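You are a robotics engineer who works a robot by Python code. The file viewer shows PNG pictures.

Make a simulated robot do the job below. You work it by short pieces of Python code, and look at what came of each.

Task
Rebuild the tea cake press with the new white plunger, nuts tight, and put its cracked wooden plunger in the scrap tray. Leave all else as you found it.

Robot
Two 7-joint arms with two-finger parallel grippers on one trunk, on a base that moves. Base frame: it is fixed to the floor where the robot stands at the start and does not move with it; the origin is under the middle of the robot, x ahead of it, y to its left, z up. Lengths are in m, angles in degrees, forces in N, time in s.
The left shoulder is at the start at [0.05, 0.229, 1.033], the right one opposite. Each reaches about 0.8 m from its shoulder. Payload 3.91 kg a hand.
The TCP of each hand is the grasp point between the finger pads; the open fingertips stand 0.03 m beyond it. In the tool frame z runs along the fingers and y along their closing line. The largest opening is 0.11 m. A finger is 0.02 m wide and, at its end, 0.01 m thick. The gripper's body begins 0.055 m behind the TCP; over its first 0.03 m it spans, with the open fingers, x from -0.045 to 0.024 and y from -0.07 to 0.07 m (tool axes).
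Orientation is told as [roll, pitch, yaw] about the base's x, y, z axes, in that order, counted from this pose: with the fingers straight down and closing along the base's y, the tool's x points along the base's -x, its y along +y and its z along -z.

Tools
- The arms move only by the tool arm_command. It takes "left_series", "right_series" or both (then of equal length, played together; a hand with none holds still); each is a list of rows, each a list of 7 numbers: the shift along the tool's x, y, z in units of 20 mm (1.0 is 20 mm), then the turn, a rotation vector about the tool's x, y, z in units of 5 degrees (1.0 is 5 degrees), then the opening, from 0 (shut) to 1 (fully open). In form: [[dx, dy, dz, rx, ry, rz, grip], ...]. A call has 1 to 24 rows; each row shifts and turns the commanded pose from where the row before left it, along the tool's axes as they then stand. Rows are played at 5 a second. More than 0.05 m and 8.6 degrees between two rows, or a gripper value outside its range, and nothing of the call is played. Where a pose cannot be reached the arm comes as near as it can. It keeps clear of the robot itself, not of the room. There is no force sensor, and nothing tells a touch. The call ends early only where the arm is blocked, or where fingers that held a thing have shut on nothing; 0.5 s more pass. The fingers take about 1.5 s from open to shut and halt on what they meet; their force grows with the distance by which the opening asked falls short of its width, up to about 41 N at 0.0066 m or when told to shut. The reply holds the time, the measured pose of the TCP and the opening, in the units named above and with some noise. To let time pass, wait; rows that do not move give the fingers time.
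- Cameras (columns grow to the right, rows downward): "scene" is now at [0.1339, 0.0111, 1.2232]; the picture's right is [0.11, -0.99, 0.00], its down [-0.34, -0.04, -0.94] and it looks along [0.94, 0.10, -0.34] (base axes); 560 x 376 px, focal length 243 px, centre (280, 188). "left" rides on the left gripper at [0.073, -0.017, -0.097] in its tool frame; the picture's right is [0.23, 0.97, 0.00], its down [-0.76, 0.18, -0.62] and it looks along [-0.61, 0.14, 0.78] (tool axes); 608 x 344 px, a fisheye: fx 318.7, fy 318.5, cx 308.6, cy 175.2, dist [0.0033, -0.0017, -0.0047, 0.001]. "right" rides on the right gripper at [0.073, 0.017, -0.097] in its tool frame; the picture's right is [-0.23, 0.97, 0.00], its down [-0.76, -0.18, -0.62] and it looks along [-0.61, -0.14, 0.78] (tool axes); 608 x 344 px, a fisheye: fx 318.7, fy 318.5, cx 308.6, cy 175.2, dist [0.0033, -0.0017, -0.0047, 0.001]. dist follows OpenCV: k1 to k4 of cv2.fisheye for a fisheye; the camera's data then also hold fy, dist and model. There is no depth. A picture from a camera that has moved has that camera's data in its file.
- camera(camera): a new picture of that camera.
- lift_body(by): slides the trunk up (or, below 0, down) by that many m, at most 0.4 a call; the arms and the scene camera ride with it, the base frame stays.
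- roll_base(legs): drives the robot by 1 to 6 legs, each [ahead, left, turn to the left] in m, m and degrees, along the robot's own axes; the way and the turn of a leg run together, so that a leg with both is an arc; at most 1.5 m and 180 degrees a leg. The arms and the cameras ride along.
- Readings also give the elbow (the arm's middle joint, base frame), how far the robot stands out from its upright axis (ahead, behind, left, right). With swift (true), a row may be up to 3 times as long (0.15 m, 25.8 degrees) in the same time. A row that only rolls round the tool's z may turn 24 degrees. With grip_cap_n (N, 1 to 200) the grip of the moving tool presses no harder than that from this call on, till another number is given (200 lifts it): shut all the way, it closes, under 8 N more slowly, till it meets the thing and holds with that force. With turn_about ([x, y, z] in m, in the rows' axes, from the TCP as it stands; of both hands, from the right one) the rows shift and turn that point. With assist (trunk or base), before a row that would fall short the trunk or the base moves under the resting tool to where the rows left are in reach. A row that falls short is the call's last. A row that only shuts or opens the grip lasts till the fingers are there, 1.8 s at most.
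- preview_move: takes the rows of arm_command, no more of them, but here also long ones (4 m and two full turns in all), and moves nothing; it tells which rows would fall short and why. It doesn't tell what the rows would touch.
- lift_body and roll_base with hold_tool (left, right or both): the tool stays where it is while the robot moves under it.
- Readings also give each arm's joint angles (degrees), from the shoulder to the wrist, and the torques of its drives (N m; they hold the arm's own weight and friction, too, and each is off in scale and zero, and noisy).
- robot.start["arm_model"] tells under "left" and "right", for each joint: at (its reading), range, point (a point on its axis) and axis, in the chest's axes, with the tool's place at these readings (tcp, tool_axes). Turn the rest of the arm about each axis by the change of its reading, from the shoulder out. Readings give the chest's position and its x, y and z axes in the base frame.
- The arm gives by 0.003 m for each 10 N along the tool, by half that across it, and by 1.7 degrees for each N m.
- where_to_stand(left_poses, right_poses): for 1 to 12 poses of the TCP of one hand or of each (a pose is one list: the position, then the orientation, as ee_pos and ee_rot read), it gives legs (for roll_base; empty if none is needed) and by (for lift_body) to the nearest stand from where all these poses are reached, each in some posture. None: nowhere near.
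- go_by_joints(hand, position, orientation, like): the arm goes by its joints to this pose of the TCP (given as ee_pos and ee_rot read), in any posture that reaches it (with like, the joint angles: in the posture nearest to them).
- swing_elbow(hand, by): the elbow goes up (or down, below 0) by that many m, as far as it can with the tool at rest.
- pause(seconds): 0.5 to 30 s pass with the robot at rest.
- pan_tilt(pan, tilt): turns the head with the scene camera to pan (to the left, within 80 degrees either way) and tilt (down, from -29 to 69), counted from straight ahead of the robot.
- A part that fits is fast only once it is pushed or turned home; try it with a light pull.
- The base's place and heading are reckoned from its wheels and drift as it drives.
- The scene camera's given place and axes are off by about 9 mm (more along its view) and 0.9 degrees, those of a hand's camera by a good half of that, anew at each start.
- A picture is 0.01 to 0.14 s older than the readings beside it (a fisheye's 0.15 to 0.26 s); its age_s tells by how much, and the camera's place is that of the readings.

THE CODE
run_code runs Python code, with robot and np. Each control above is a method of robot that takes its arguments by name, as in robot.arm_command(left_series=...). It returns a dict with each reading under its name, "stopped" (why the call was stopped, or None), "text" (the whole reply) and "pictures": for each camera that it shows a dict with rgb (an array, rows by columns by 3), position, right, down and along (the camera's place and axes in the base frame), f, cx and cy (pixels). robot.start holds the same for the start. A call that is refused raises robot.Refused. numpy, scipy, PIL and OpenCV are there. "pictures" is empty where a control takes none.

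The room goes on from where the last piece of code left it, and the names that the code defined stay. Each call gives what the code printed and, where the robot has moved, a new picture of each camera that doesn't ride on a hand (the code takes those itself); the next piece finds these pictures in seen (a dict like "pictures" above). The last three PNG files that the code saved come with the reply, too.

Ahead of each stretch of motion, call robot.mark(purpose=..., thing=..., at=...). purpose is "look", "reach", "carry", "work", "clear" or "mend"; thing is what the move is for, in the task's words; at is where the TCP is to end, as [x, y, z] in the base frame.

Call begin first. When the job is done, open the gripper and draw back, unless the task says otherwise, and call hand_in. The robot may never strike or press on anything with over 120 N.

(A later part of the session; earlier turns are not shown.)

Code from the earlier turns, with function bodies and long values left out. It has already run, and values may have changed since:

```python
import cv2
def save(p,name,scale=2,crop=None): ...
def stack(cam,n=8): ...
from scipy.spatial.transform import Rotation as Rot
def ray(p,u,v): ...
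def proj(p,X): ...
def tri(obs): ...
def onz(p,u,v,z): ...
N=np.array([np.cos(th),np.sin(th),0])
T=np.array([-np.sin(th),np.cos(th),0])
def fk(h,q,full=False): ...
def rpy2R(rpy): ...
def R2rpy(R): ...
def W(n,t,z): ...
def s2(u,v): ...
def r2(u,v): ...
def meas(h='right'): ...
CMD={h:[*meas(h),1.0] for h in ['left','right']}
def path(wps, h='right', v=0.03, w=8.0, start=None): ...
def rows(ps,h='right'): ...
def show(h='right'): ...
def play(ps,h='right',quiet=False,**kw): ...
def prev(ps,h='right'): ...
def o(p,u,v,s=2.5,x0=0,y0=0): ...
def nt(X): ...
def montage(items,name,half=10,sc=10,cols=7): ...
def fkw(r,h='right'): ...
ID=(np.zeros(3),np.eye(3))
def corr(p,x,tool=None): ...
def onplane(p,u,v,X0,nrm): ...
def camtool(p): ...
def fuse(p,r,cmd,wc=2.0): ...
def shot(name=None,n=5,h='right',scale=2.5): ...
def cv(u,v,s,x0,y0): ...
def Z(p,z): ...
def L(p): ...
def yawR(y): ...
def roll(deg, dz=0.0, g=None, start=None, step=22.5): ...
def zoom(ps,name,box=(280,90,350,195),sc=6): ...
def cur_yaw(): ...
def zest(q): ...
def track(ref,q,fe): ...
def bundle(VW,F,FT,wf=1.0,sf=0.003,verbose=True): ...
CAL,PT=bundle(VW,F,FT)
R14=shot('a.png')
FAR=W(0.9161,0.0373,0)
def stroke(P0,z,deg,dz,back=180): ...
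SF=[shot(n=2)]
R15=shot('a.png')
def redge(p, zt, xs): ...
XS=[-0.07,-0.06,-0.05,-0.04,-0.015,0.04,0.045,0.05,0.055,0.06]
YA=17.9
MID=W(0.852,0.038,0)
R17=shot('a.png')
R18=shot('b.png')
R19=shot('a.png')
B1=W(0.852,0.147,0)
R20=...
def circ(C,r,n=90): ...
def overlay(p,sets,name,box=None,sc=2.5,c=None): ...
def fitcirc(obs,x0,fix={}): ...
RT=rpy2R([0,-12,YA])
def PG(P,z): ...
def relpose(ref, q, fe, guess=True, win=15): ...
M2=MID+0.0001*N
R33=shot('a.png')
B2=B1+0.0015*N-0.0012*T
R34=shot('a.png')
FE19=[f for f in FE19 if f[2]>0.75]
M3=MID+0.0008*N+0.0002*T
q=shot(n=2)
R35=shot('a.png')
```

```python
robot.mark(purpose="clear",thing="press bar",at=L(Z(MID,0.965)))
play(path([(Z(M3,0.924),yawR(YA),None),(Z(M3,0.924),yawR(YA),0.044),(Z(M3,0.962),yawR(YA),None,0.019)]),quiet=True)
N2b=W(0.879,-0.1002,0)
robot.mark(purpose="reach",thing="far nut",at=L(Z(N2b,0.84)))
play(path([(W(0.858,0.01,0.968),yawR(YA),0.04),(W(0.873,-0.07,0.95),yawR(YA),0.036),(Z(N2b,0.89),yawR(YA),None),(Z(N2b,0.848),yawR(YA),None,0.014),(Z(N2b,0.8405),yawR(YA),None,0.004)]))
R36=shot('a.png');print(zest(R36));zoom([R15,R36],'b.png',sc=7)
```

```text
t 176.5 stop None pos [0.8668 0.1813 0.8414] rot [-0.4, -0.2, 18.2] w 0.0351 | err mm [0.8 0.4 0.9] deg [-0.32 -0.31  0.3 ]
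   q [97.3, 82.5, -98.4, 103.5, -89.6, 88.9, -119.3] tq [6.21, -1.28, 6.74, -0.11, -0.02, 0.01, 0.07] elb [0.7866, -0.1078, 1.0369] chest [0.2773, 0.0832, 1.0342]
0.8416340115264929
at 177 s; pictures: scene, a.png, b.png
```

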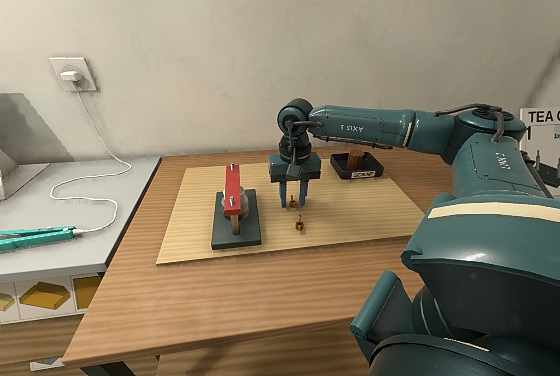

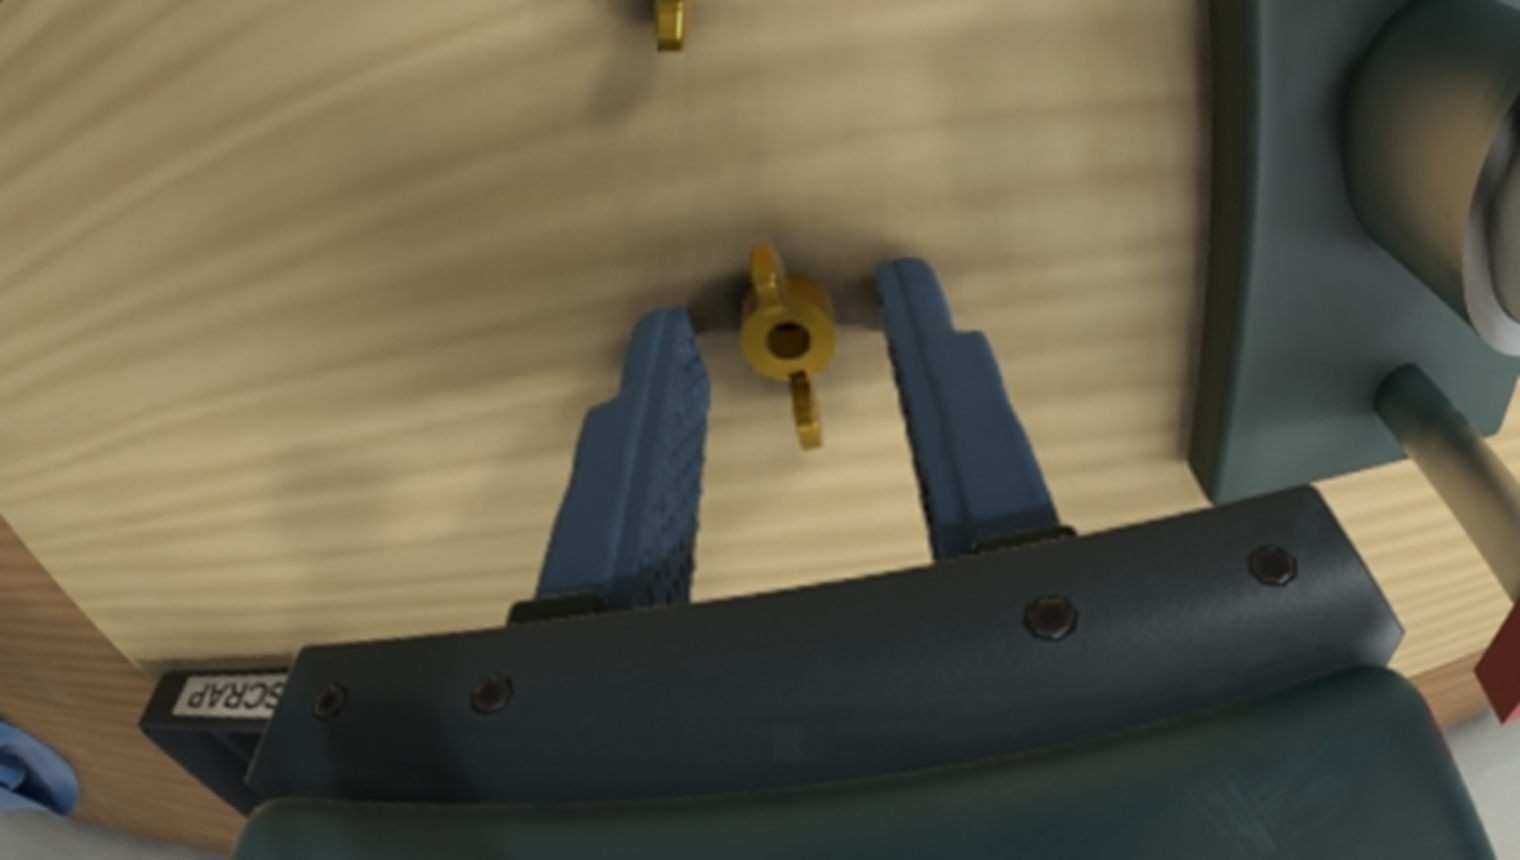

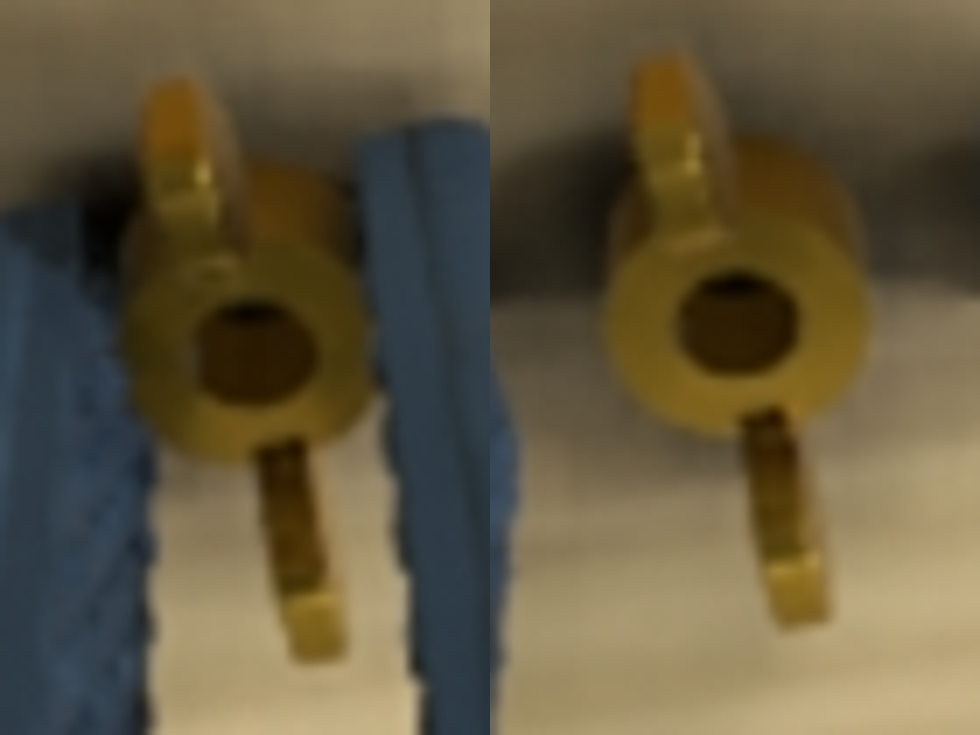

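```python
FE15=[(668,38,0.83),(1200,465,0.808),(142,735,0.83),(200,705,0.82),(1395,385,0.8255),(1489,680,0.892)]
tq=relpose(R15,R36,FE15)
d=tq[0]-R15['tool'][0]
cT=corr(R36,CAL,ID)
def nutxy(u,v,zt): return onz(*o(cT,u,v,7,280,90),zt)*1000
print(nutxy(256,354,0.0212),nutxy(249,324,0.0212+d[2]))
```

```text
rel to ref (n,t,z) mm [-0.9  0.5  3.2] deg [-0.08  0.1   0.3 ] res 0.85
[ 0.142   0.3046 21.2   ] [ 0.5601 -0.0022 24.4193]
at 177 s; pictures: none, as the robot has not moved
```

```python
N2b=N2b-0.0005*N
play(path([(Z(N2b,0.8393),yawR(YA),0.03),(Z(N2b,0.8393),yawR(YA),0.0)]))
robot.mark(purpose="carry",thing="far nut",at=L(Z(FAR,0.942)))
play(path([(Z(N2b,0.85),yawR(YA),None),(W(0.882,-0.095,0),yawR(YA),None)][:1]+[(W(0.882,-0.095,0.90),yawR(30),None),(W(0.895,-0.05,0.962),yawR(50),None),(W(0.914,0.025,0.972),yawR(65.7),None,0.026),(Z(FAR,0.965),yawR(65.7),None,0.008),(Z(FAR,0.955),yawR(65.7),None,0.005),(Z(FAR,0.954),yawR(65.7),None)]))
R37=shot('a.png');print(zest(R37));zoom([SF[-1],R15,R37],'b.png',sc=7)
FEF=[(600,154,0.8255),(1391,70,0.808),(1393,472,0.73),(1437,259,0.72),(345,450,0.857),(440,515,0.857)]
```

```text
t 177.2 stop None pos [0.866  0.1801 0.8403] rot [-0.4, -0.2, 18.2] w 0.017 | err mm [ 0.5 -0.6  1. ] deg [-0.32 -0.31  0.3 ]
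   q [97.1, 82.7, -98.4, 103.6, -89.7, 88.7, -119.4] tq [6.66, -0.83, 6.75, 0.5, -0.05, 0.07, 0.14] elb [0.7893, -0.1069, 1.0386] chest [0.2773, 0.0832, 1.0342]
t 180.5 stop None pos [0.8578 0.3221 0.9542] rot [0.1, 0.1, 65.6] w 0.0167 | err mm [-0.3 -1.   0.2] deg [-0.05  0.13 -0.1 ]
   q [105.8, 55.1, -93.6, 79.8, -82.5, 100.9, -162.7] tq [10.82, -2.63, 6.46, -0.32, -0.01, 0.0, 0.13] elb [0.8037, 0.0312, 1.0843] chest [0.2776, 0.0841, 1.0327]
0.9536017951699598
at 181 s; pictures: scene, a.png, b.png
```

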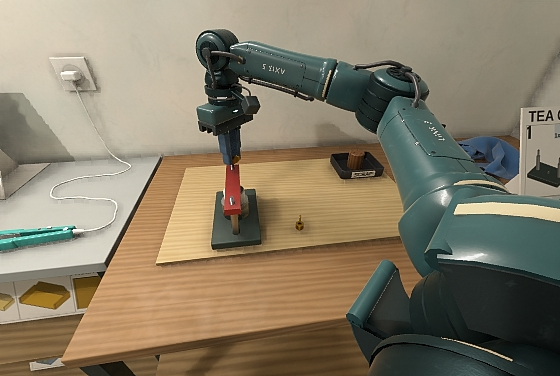

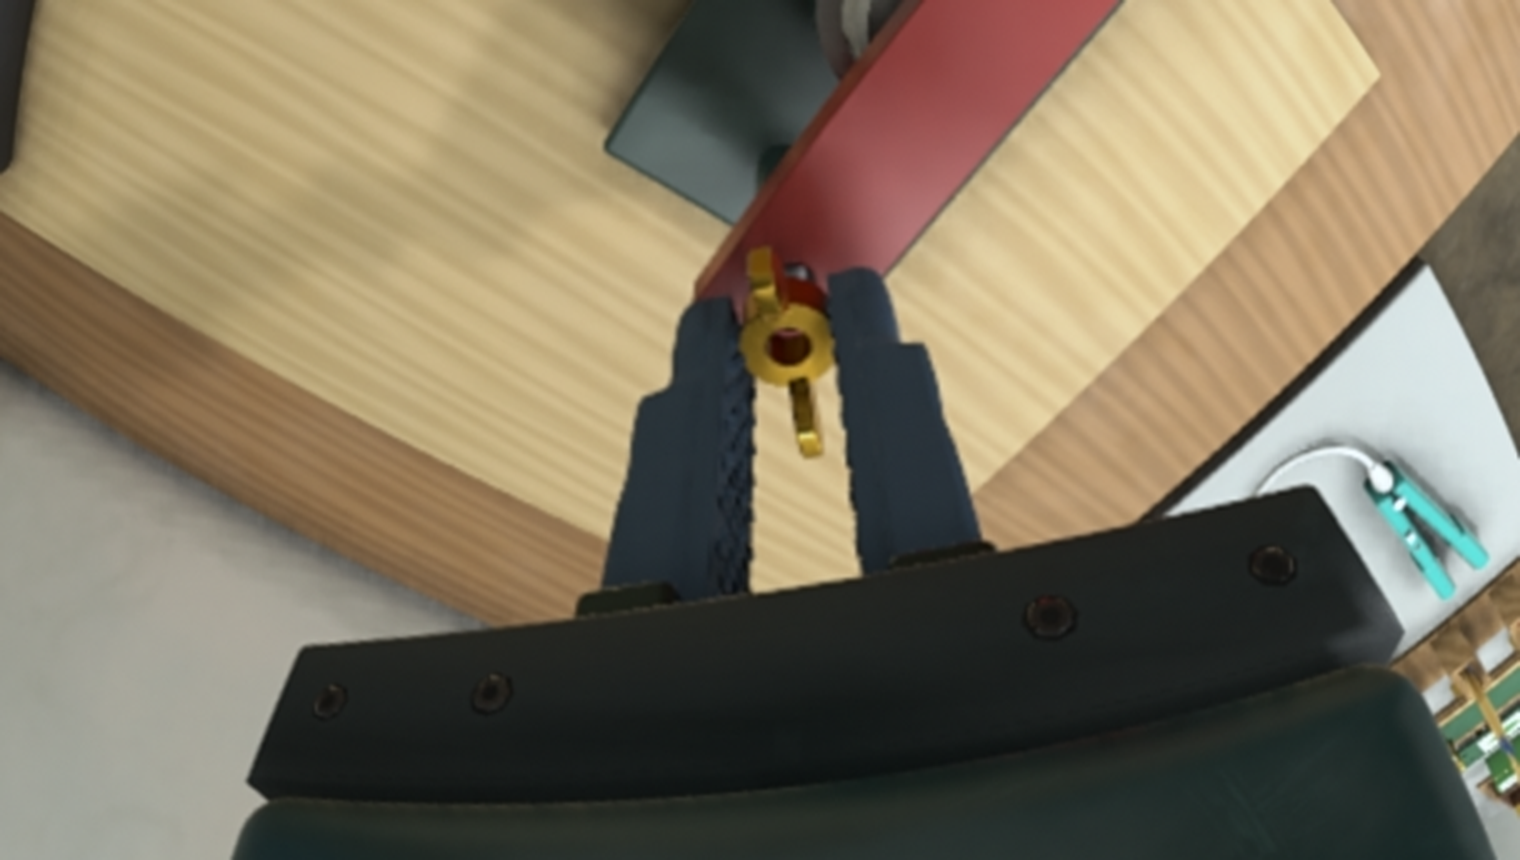

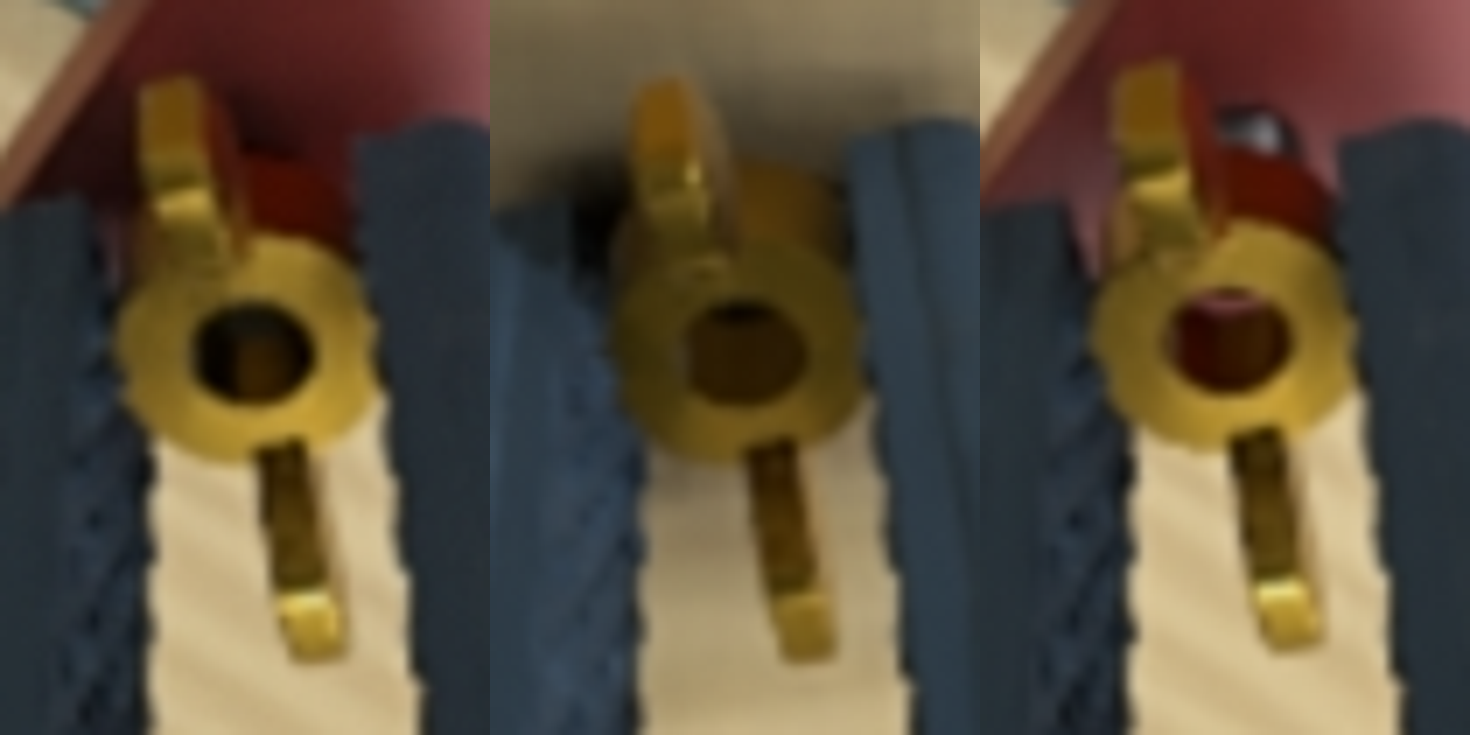

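```python
cT=corr(R37,CAL,ID)
overlay(R37,[circ([0,0,0.0495],0.005,30),circ([0,0,0.022],0.004,30)],'a.png',(285,90,350,160),14,c=cT)
tq=relpose(SF[-1],R37,[(600,154,0.8255),(1391,70,0.808),(1393,472,0.73),(1437,259,0.72),(762,152,0.8255),(1460,590,0.73)])
def bar_lines(p,pts,zt):
    c=corr(p,CAL,ID);return [onz(*o(c,u,v),zt)[:2]*1000 for u,v in pts]
t,R=R37['tool']
print('base corner',nt(onz(*o(corr(R37,CAL),604,150),0.8255)-t),nt(onz(*o(corr(SF[-1],CAL),597.5,155),0.8255)-SF[-1]['tool'][0]),nt(PT['bBR']-PT['far']))
```

```text
rel to ref (n,t,z) mm [ 0.3 -1.4  6.4] deg [0.18 0.37 0.8 ] res 0.54
base corner [ 0.0248 -0.0475 -0.1282] [ 0.0251 -0.0482 -0.1217] [ 0.0238 -0.048  -0.0927]
at 181 s; pictures: a.png
```

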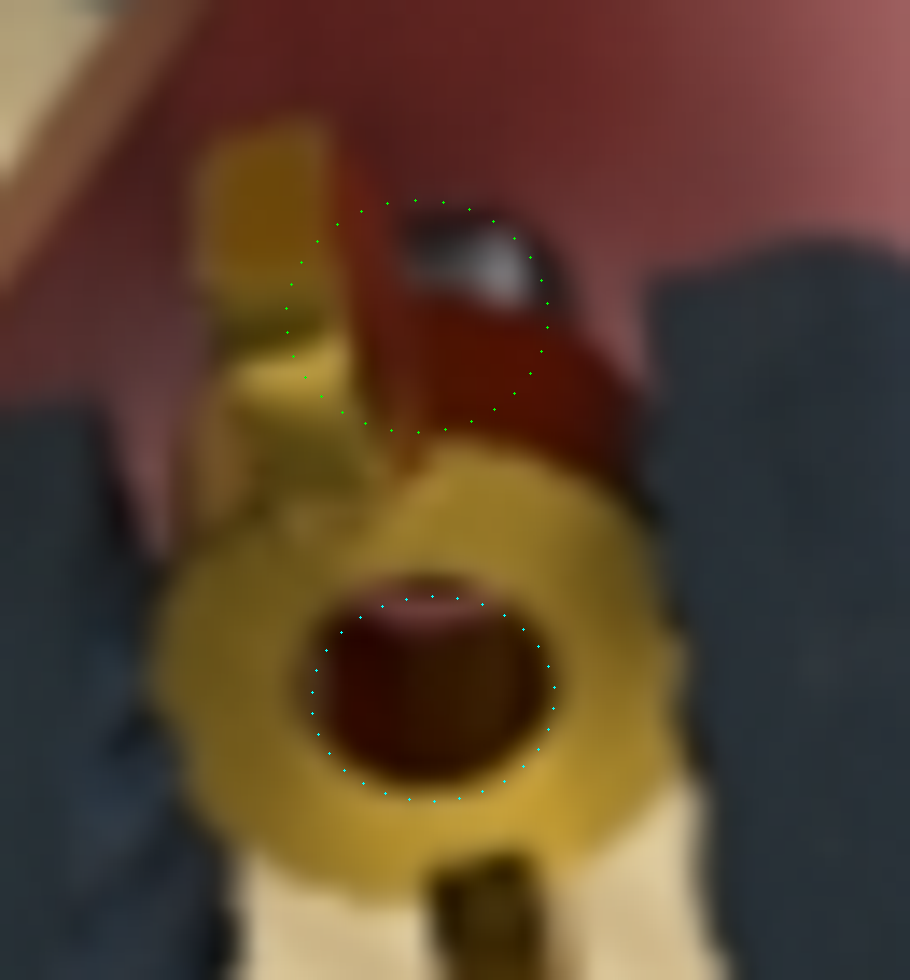

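```python
F2=FAR+np.array([-0.0007,0.0008,0])
play(path([(Z(F2,0.953),yawR(65.7),None),(Z(F2,0.9405),yawR(65.7),None,0.0021)]))
R38=shot('a.png');print(zest(R38));zoom([SF[-2],R37,R38],'b.png',sc=7)
```

```text
t 182.2 stop None pos [0.8582 0.3235 0.9433] rot [0.0, -0.2, 65.6] w 0.0167 | err mm [ 0.8 -0.4  2.8] deg [ 0.18 -0.08 -0.1 ]
   q [104.7, 55.4, -93.8, 80.6, -83.2, 99.3, -162.3] tq [9.34, -1.5, 5.77, 0.32, 0.65, 0.5, 0.1] elb [0.8026, 0.0342, 1.0814] chest [0.2777, 0.0841, 1.0327]
0.9426624176452226
at 182 s; pictures: scene, a.png, b.png
```

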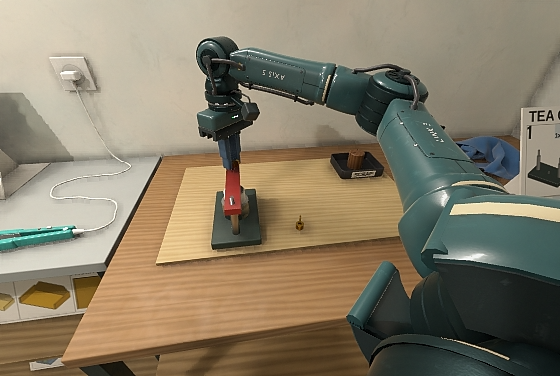

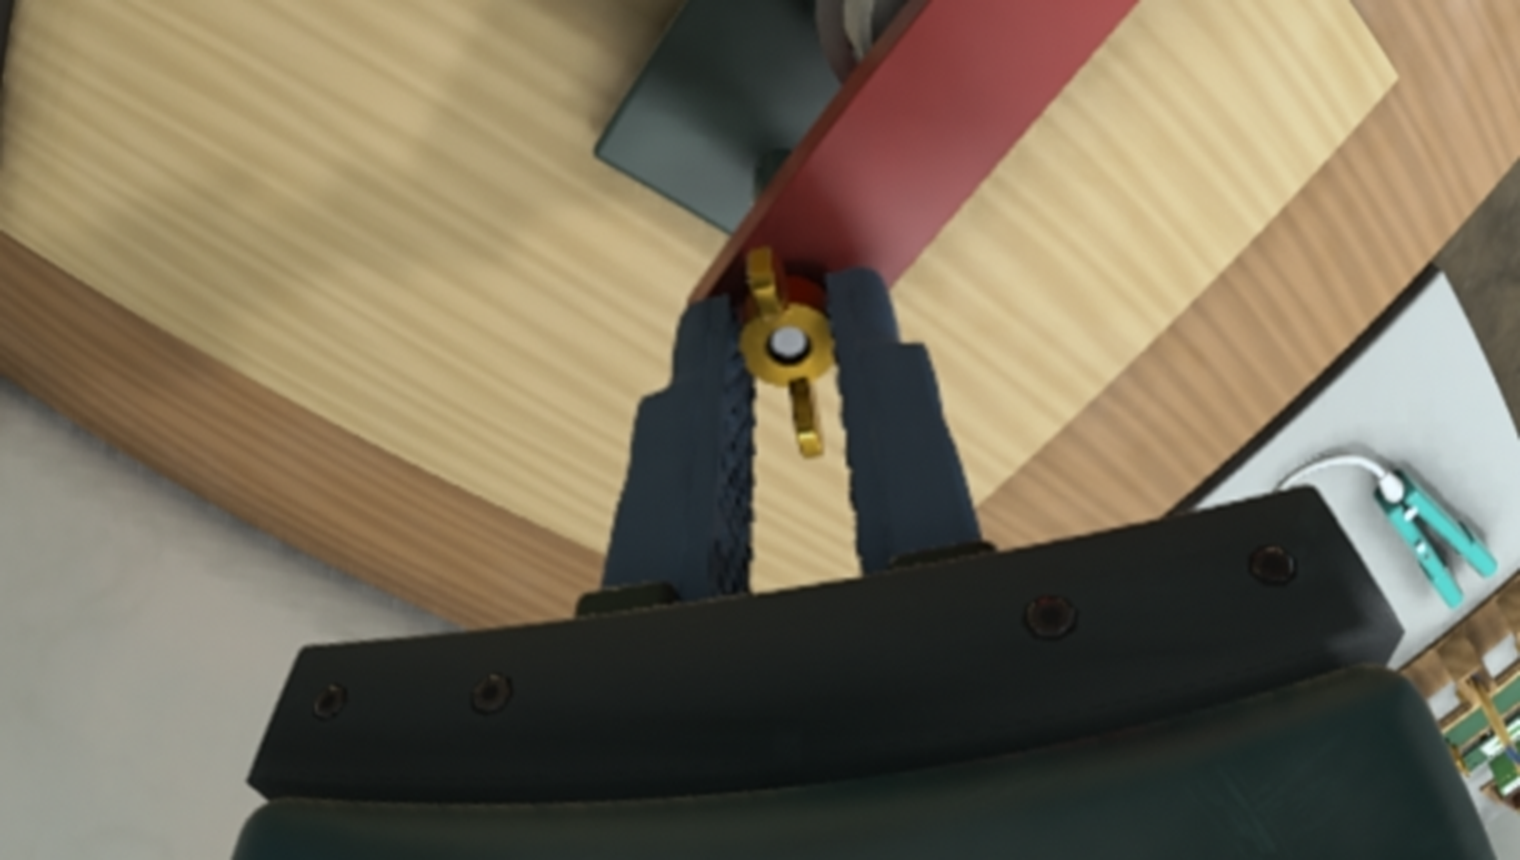

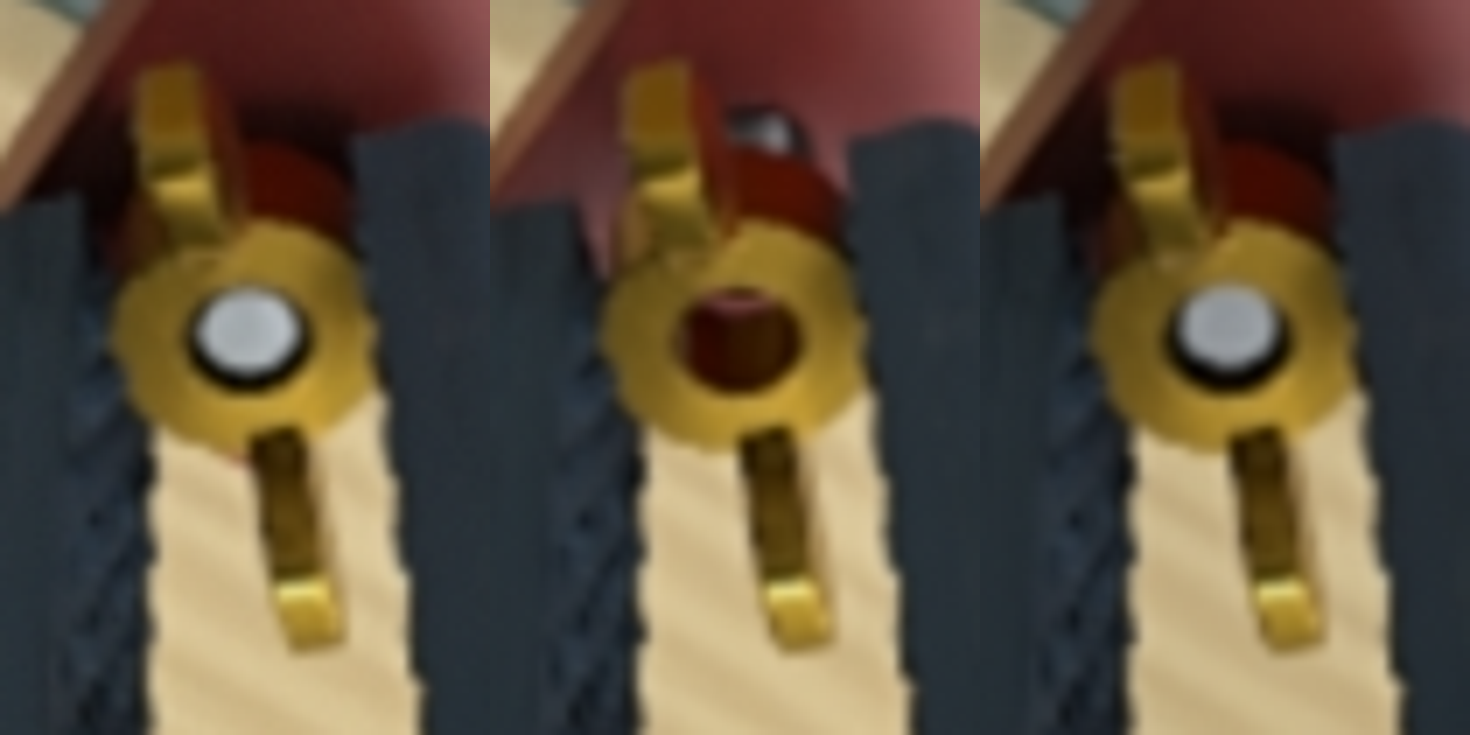

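```python
robot.mark(purpose="work",thing="far nut",at=L(Z(FAR,0.937)))
r=play(roll(-180,-0.0006,step=22));t3=180;SG=[R38,shot(n=2)]
F2=FAR+np.array([-0.0003,0.0003,0])
for i in range(2):
    if r['stopped']: break
    r=play(stroke(F2,0.9413-t3/360*0.00125,-180,-0.000625));t3+=180;SG.append(shot('a.png',n=2))
zoom(SG,'b.png',sc=5);print(t3,[round(zest(q),4) for q in SG])
```

```text
t 184.4 stop None pos [0.857  0.3209 0.9416] rot [0.1, -0.3, -114.0] w 0.0167 | err mm [-0.4 -3.   1.7] deg [-0.31  0.03  0.3 ]
   q [109.1, 55.1, -100.7, 80.8, -80.1, 97.0, 17.0] tq [9.32, -3.73, 5.29, 0.3, 0.57, -0.23, 0.24] elb [0.7998, 0.0296, 1.0938] chest [0.2775, 0.0839, 1.0328]
t 190.5 stop None pos [0.8574 0.3224 0.9395] rot [0.0, -0.2, -114.1] w 0.0167 | err mm [-0.4 -1.  -0.6] deg [-0.18  0.08  0.2 ]
   q [108.1, 55.2, -99.5, 80.8, -80.6, 97.2, 17.2] tq [13.65, -2.31, 8.32, -1.08, -0.2, 0.03, 0.19] elb [0.8013, 0.0325, 1.0883] chest [0.2778, 0.0842, 1.0329]
t 196.1 stop None pos [0.8579 0.3233 0.9408] rot [-0.1, 0.0, -114.1] w 0.0167 | err mm [ 0.1 -0.1  1.4] deg [0.04 0.09 0.2 ]
   q [108.3, 55.2, -99.7, 80.7, -80.5, 97.0, 17.1] tq [11.1, -1.23, 6.18, -0.98, -0.12, 0.42, 0.25] elb [0.8028, 0.0304, 1.0902] chest [0.2776, 0.0843, 1.0328]
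540 [np.float64(0.9427), np.float64(0.9413), np.float64(0.9397), np.float64(0.9408)]
at 196 s; pictures: scene, a.png, b.png
```

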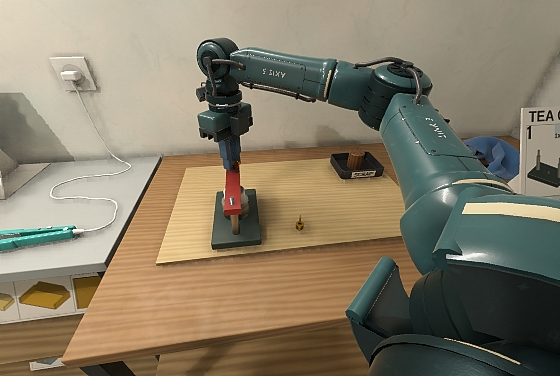

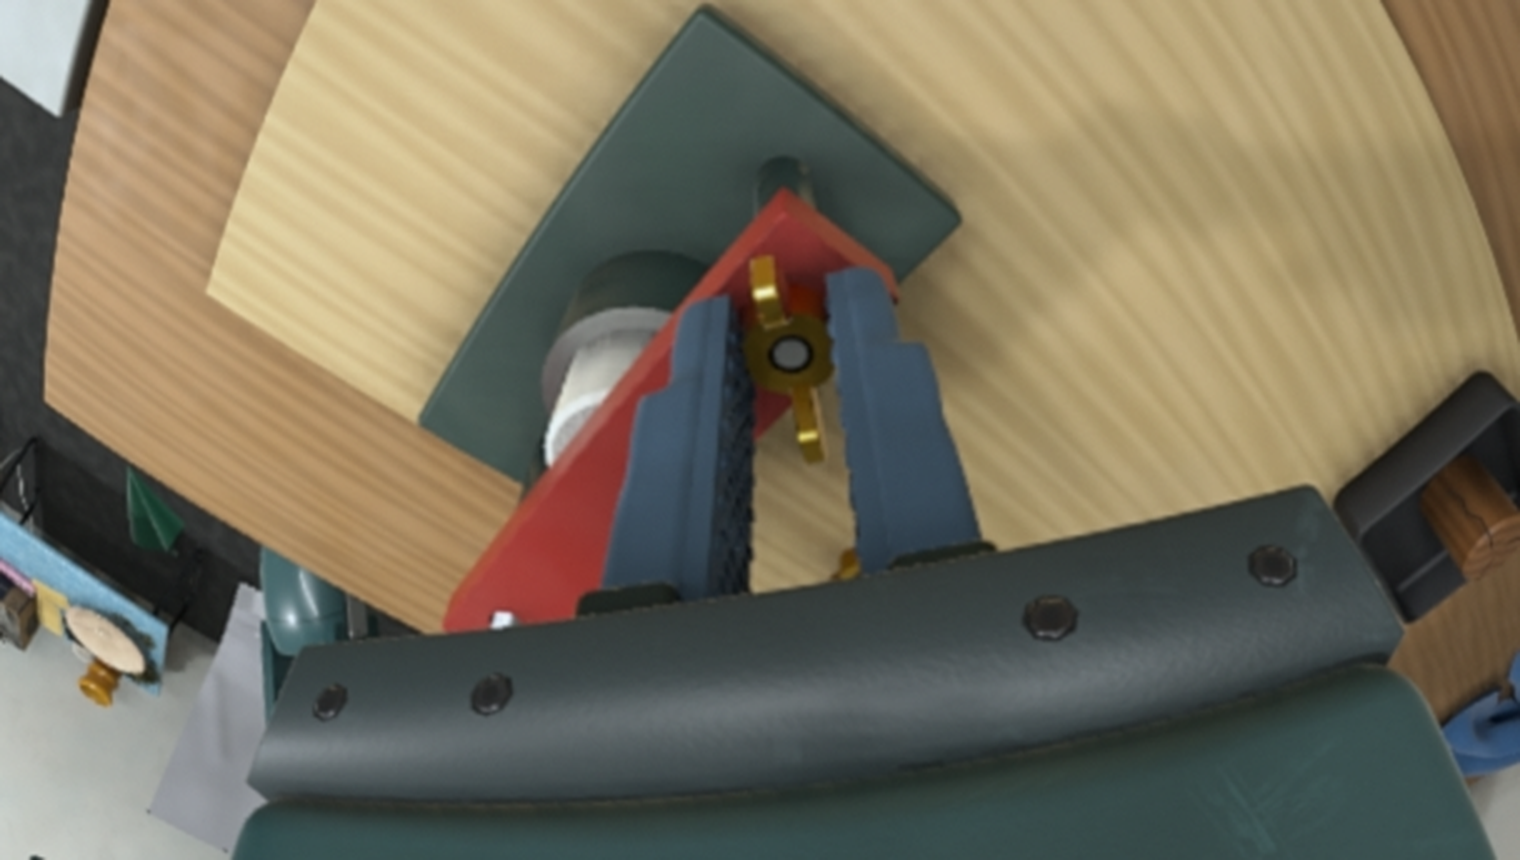

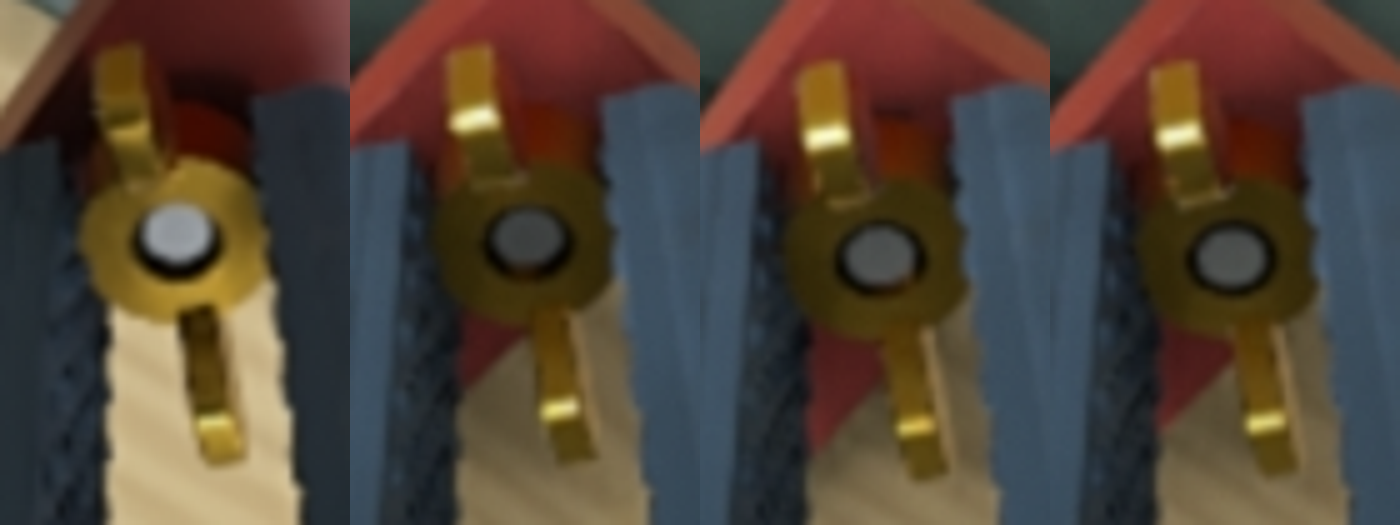

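```python
for i in range(4):
    r=play(stroke(F2,0.942-t3/360*0.00125,-180,-0.000625));t3+=180;SG.append(shot('a.png',n=2))
    if r['stopped'] or r['right_joint torques'][6]>0.45: break
zoom(SG[-3:]+[R14],'b.png',sc=5);print(t3,[round(zest(q),4) for q in SG])
```

```text
t 201.6 stop None pos [0.8579 0.3233 0.9406] rot [-0.2, 0.0, -114.1] w 0.0167 | err mm [ 0.1 -0.1  1.1] deg [0.08 0.18 0.2 ]
   q [108.0, 55.3, -99.2, 80.8, -80.7, 97.1, 17.2] tq [12.42, -1.55, 6.61, -0.77, 0.08, 0.75, 0.25] elb [0.8009, 0.03, 1.0894] chest [0.278, 0.0845, 1.0329]
t 207.2 stop None pos [0.8576 0.3228 0.9411] rot [0.1, 0.1, -114.3] w 0.0167 | err mm [-0.2 -0.6  2.2] deg [ 0.05 -0.13 -0.  ]
   q [109.4, 55.2, -101.1, 80.9, -80.0, 96.4, 17.3] tq [11.45, -3.18, 6.54, -0.01, 0.36, 0.14, 0.21] elb [0.8013, 0.0289, 1.0944] chest [0.2778, 0.0842, 1.0329]
t 212.6 stop None pos [0.8585 0.3233 0.9404] rot [-0.1, 0.0, -114.4] w 0.0167 | err mm [ 0.7 -0.1  2.1] deg [ 0.04  0.09 -0.1 ]
   q [108.1, 55.4, -99.4, 80.9, -80.7, 96.8, 17.4] tq [11.0, -0.92, 5.67, -0.37, 0.19, 1.09, 0.23] elb [0.8015, 0.029, 1.0914] chest [0.279, 0.0847, 1.0335]
t 218.0 stop None pos [0.8581 0.3232 0.9392] rot [0.0, 0.0, -114.4] w 0.0167 | err mm [ 0.3 -0.2  1.6] deg [ 0.   0.  -0.1]
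   q [109.1, 55.2, -101.1, 81.0, -80.1, 96.2, 17.5] tq [11.3, -1.86, 6.22, 0.48, 0.46, 0.53, 0.22] elb [0.8018, 0.0285, 1.0906] chest [0.2774, 0.0844, 1.0325]
1260 [np.float64(0.9427), np.float64(0.9413), np.float64(0.9397), np.float64(0.9408), np.float64(0.9406), np.float64(0.9408), np.float64(0.9405), np.float64(0.9396)]
at 218 s; pictures: scene, a.png, b.png
```

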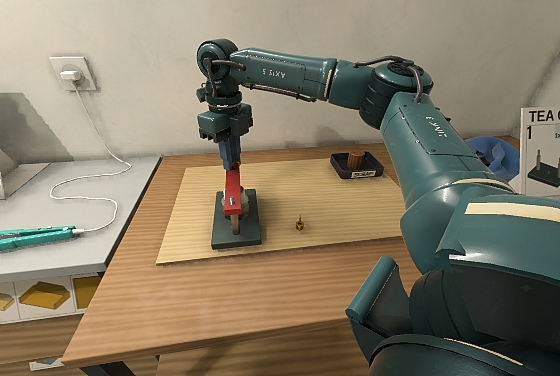

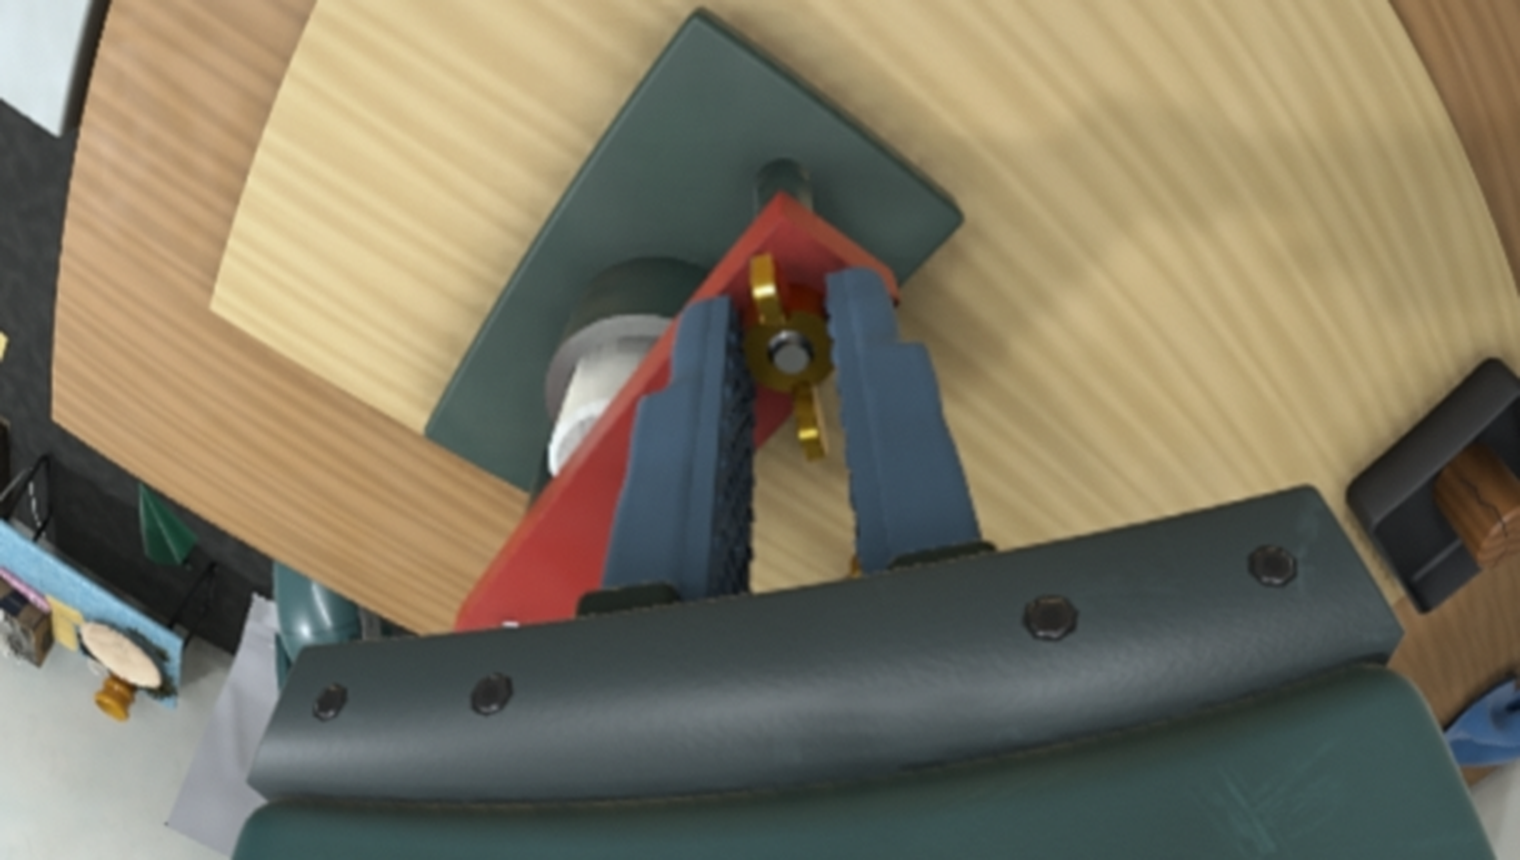

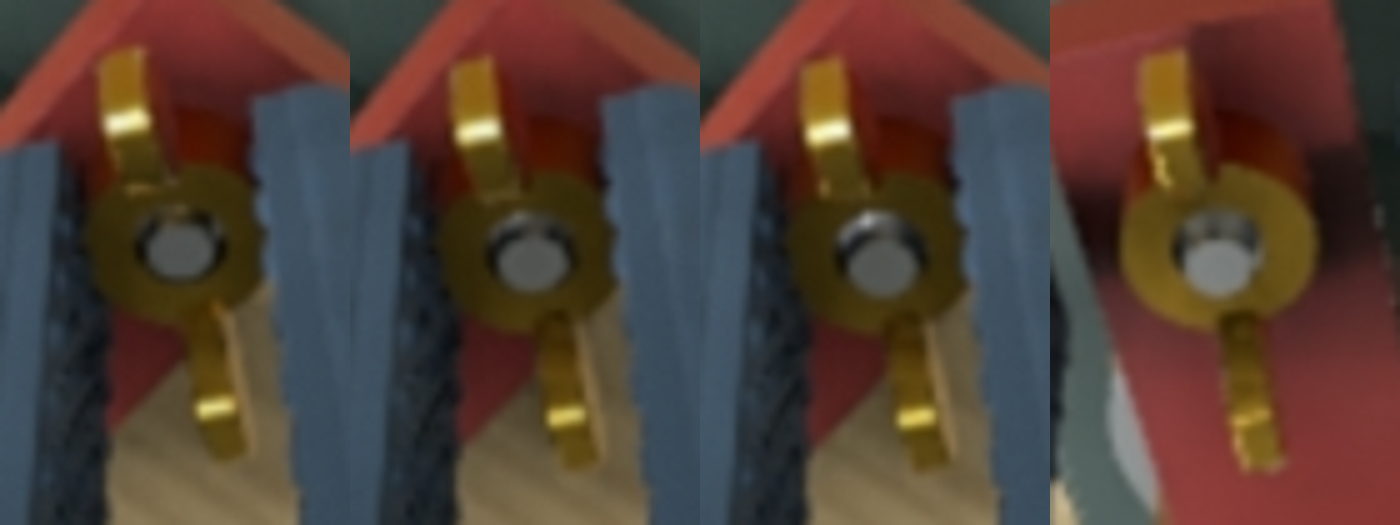

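```python
def yerr(): return np.degrees(Rot.from_matrix(meas()[1]@CMD['right'][1].T).as_rotvec())[2]
def wingangle(q):
    # angle of the wings in the tool frame, from the picture
    c=corr(q,CAL,ID);im=q['rgb'].astype(np.float32);yel=(im[...,1]-im[...,2])/(im[...,1]+im[...,2]+10)
    A=np.radians(np.arange(-30,30.1,0.5));sc=[]
    for a in A:
        X=np.array([[s*r*np.cos(a)-w*np.sin(a),s*r*np.sin(a)+w*np.cos(a),0.012] for s in (1,-1) for r in (0.013,0.015,0.017) for w in (-0.002,-0.001,0,0.001,0.002)])
        uv=proj(c,X).astype(np.float32);sc.append(cv2.remap(yel,uv[None,:,0],uv[None,:,1],cv2.INTER_LINEAR).mean())
    return np.degrees(A[np.argmax(sc)])
print([wingangle(q) for q in SG])
w0=wingangle(SG[-1])
def tighten(n,step,t,lst,w0,lim=0.45):
    for i in range(n):
        r=play(roll(-step),quiet=True);t+=step;q=shot(n=1);lst.append(q);w=wingangle(q)
        print(t,'J7',r['right_joint angles'][6],'tq',r['right_joint torques'][6],'yerr',round(yerr(),2),'wing',round(w,1),'w',r['right_gripper_width'],'z',round(zest(q),4))
        if r['stopped'] or r['right_joint torques'][6]>lim or abs(w-w0)>4 or r['right_joint angles'][6]+step>168: break
    return t
t3=tighten(7,21,t3,SG,w0)
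save(SG[-1],'a.png',2.5);zoom(SG[-3:]+[R14],'b.png',sc=5)
```

```text
[np.float64(-1.0), np.float64(-3.5), np.float64(-3.0000000000000004), np.float64(-2.5), np.float64(0.0), np.float64(-3.0000000000000004), np.float64(-2.5), np.float64(-2.5)]
1281 J7 38.4 tq 0.22 yerr -0.0 wing -3.0 w 0.0167 z 0.9386
1302 J7 59.4 tq 0.24 yerr -0.0 wing -3.0 w 0.0167 z 0.9396
1323 J7 80.0 tq 0.21 yerr 0.1 wing -3.0 w 0.0167 z 0.9378
1344 J7 101.0 tq 0.27 yerr 0.1 wing -3.0 w 0.0167 z 0.9383
1365 J7 121.8 tq 0.16 yerr 0.3 wing -1.5 w 0.0167 z 0.9386
1386 J7 142.9 tq 0.25 yerr 0.1 wing -1.0 w 0.0167 z 0.9389
1407 J7 164.0 tq 0.08 yerr -0.1 wing -2.0 w 0.0167 z 0.9387
at 223 s; pictures: scene, a.png, b.png
```

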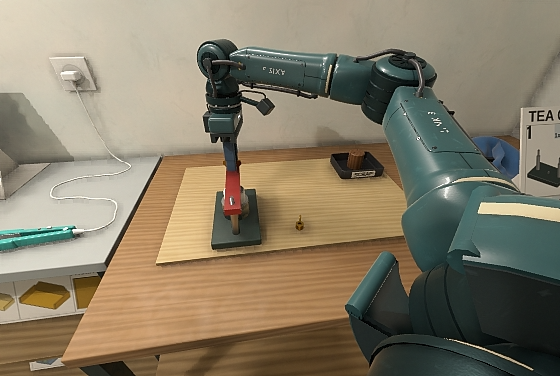

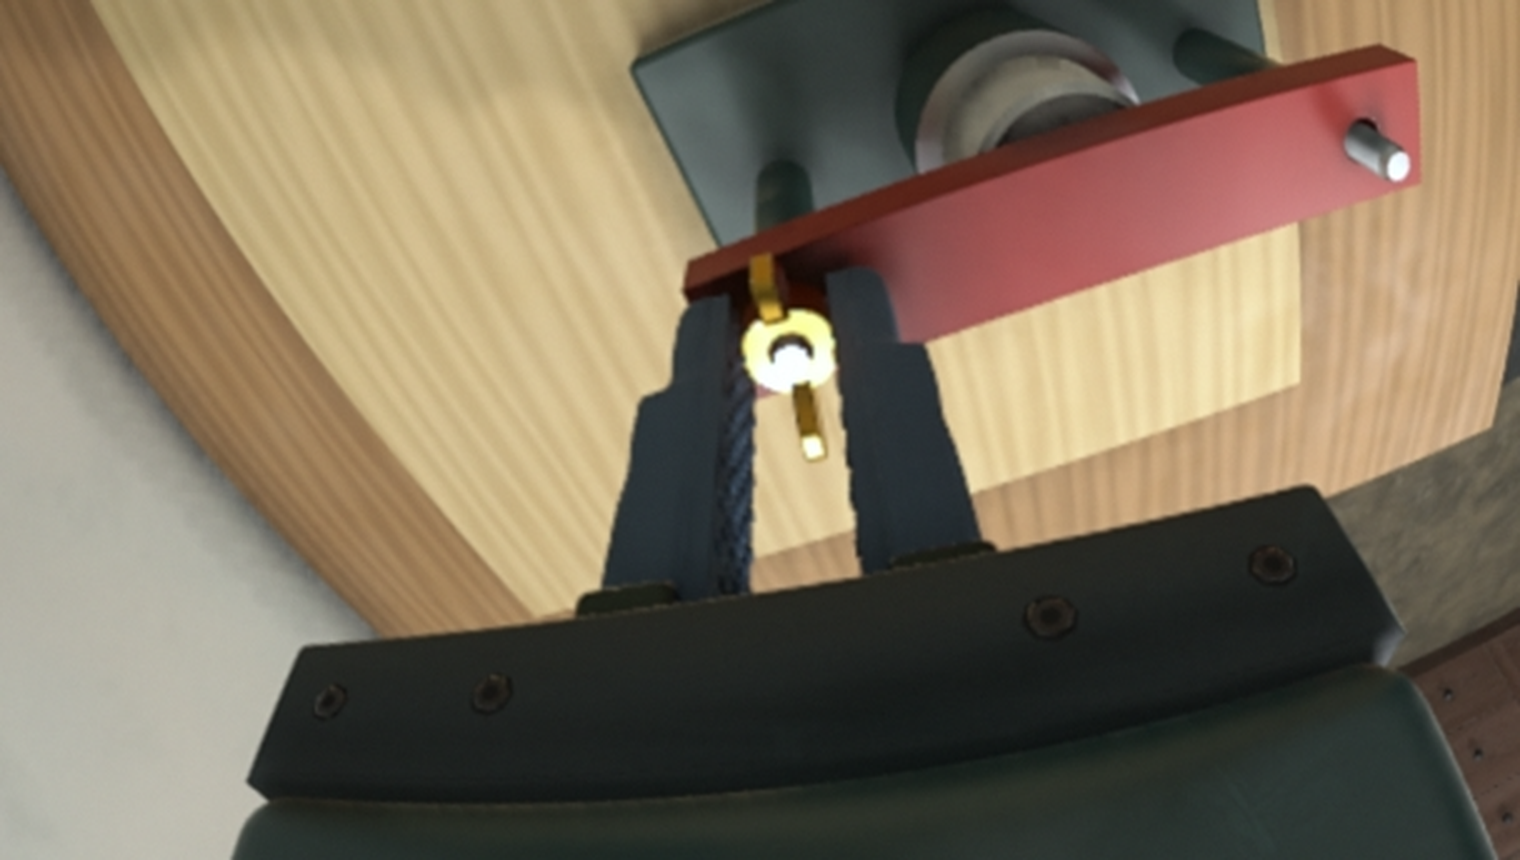

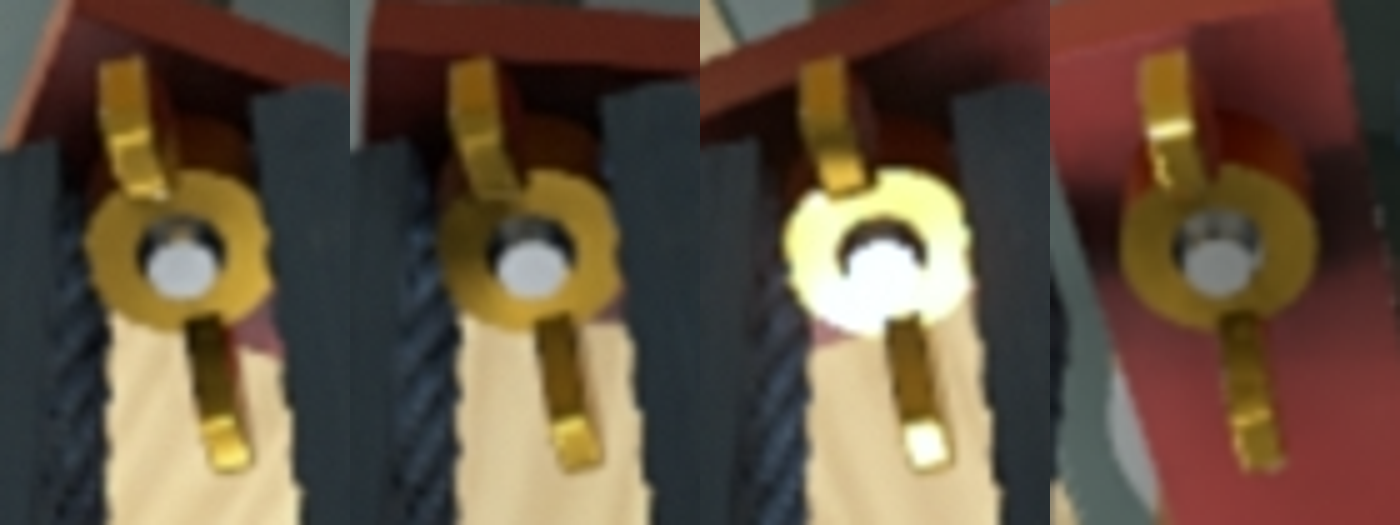

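```python
def regrip(P0,z,back=180):
    p,R,g=CMD['right']
    ps=[] if np.linalg.norm(Z(P0,z)-p)<0.0003 else [(Z(P0,z),R,g)]
    p=ps[-1][0] if ps else p
    ps+=[(p,R,0.05/0.11)];ps+=roll(back,start=ps[-1]);ps+=[(ps[-1][0],ps[-1][1],0.0)]
    return ps
play(regrip(F2,0.937));q=shot(n=1);SG.append(q);w0=wingangle(q);print(w0)
t3=tighten(8,16,t3,SG,w0)
save(SG[-1],'a.png',2.5);zoom(SG[-3:]+[R14],'b.png',sc=5)
```

```text
t 226.8 stop None pos [0.8568 0.3235 0.9369] rot [-0.2, 0.0, -81.1] w 0.0167 | err mm [-1.   0.1 -0.1] deg [-0.03  0.2   0.2 ]
   q [107.7, 55.2, -99.3, 80.8, -80.8, 97.0, -15.8] tq [11.59, -2.21, 6.38, -0.55, -0.03, 0.01, 0.11] elb [0.8001, 0.0322, 1.0884] chest [0.2777, 0.0832, 1.0331]
-2.0
1423 J7 0.4 tq 0.24 yerr -0.1 wing -2.5 w 0.0167 z 0.9375
1439 J7 16.3 tq 0.27 yerr -0.0 wing -2.0 w 0.0167 z 0.937
1455 J7 31.6 tq 0.32 yerr 0.7 wing -3.0 w 0.0167 z 0.9373
1471 J7 48.0 tq 0.22 yerr 0.2 wing -13.0 w 0.0159 z 0.9381
at 229 s; pictures: scene, a.png, b.png
```

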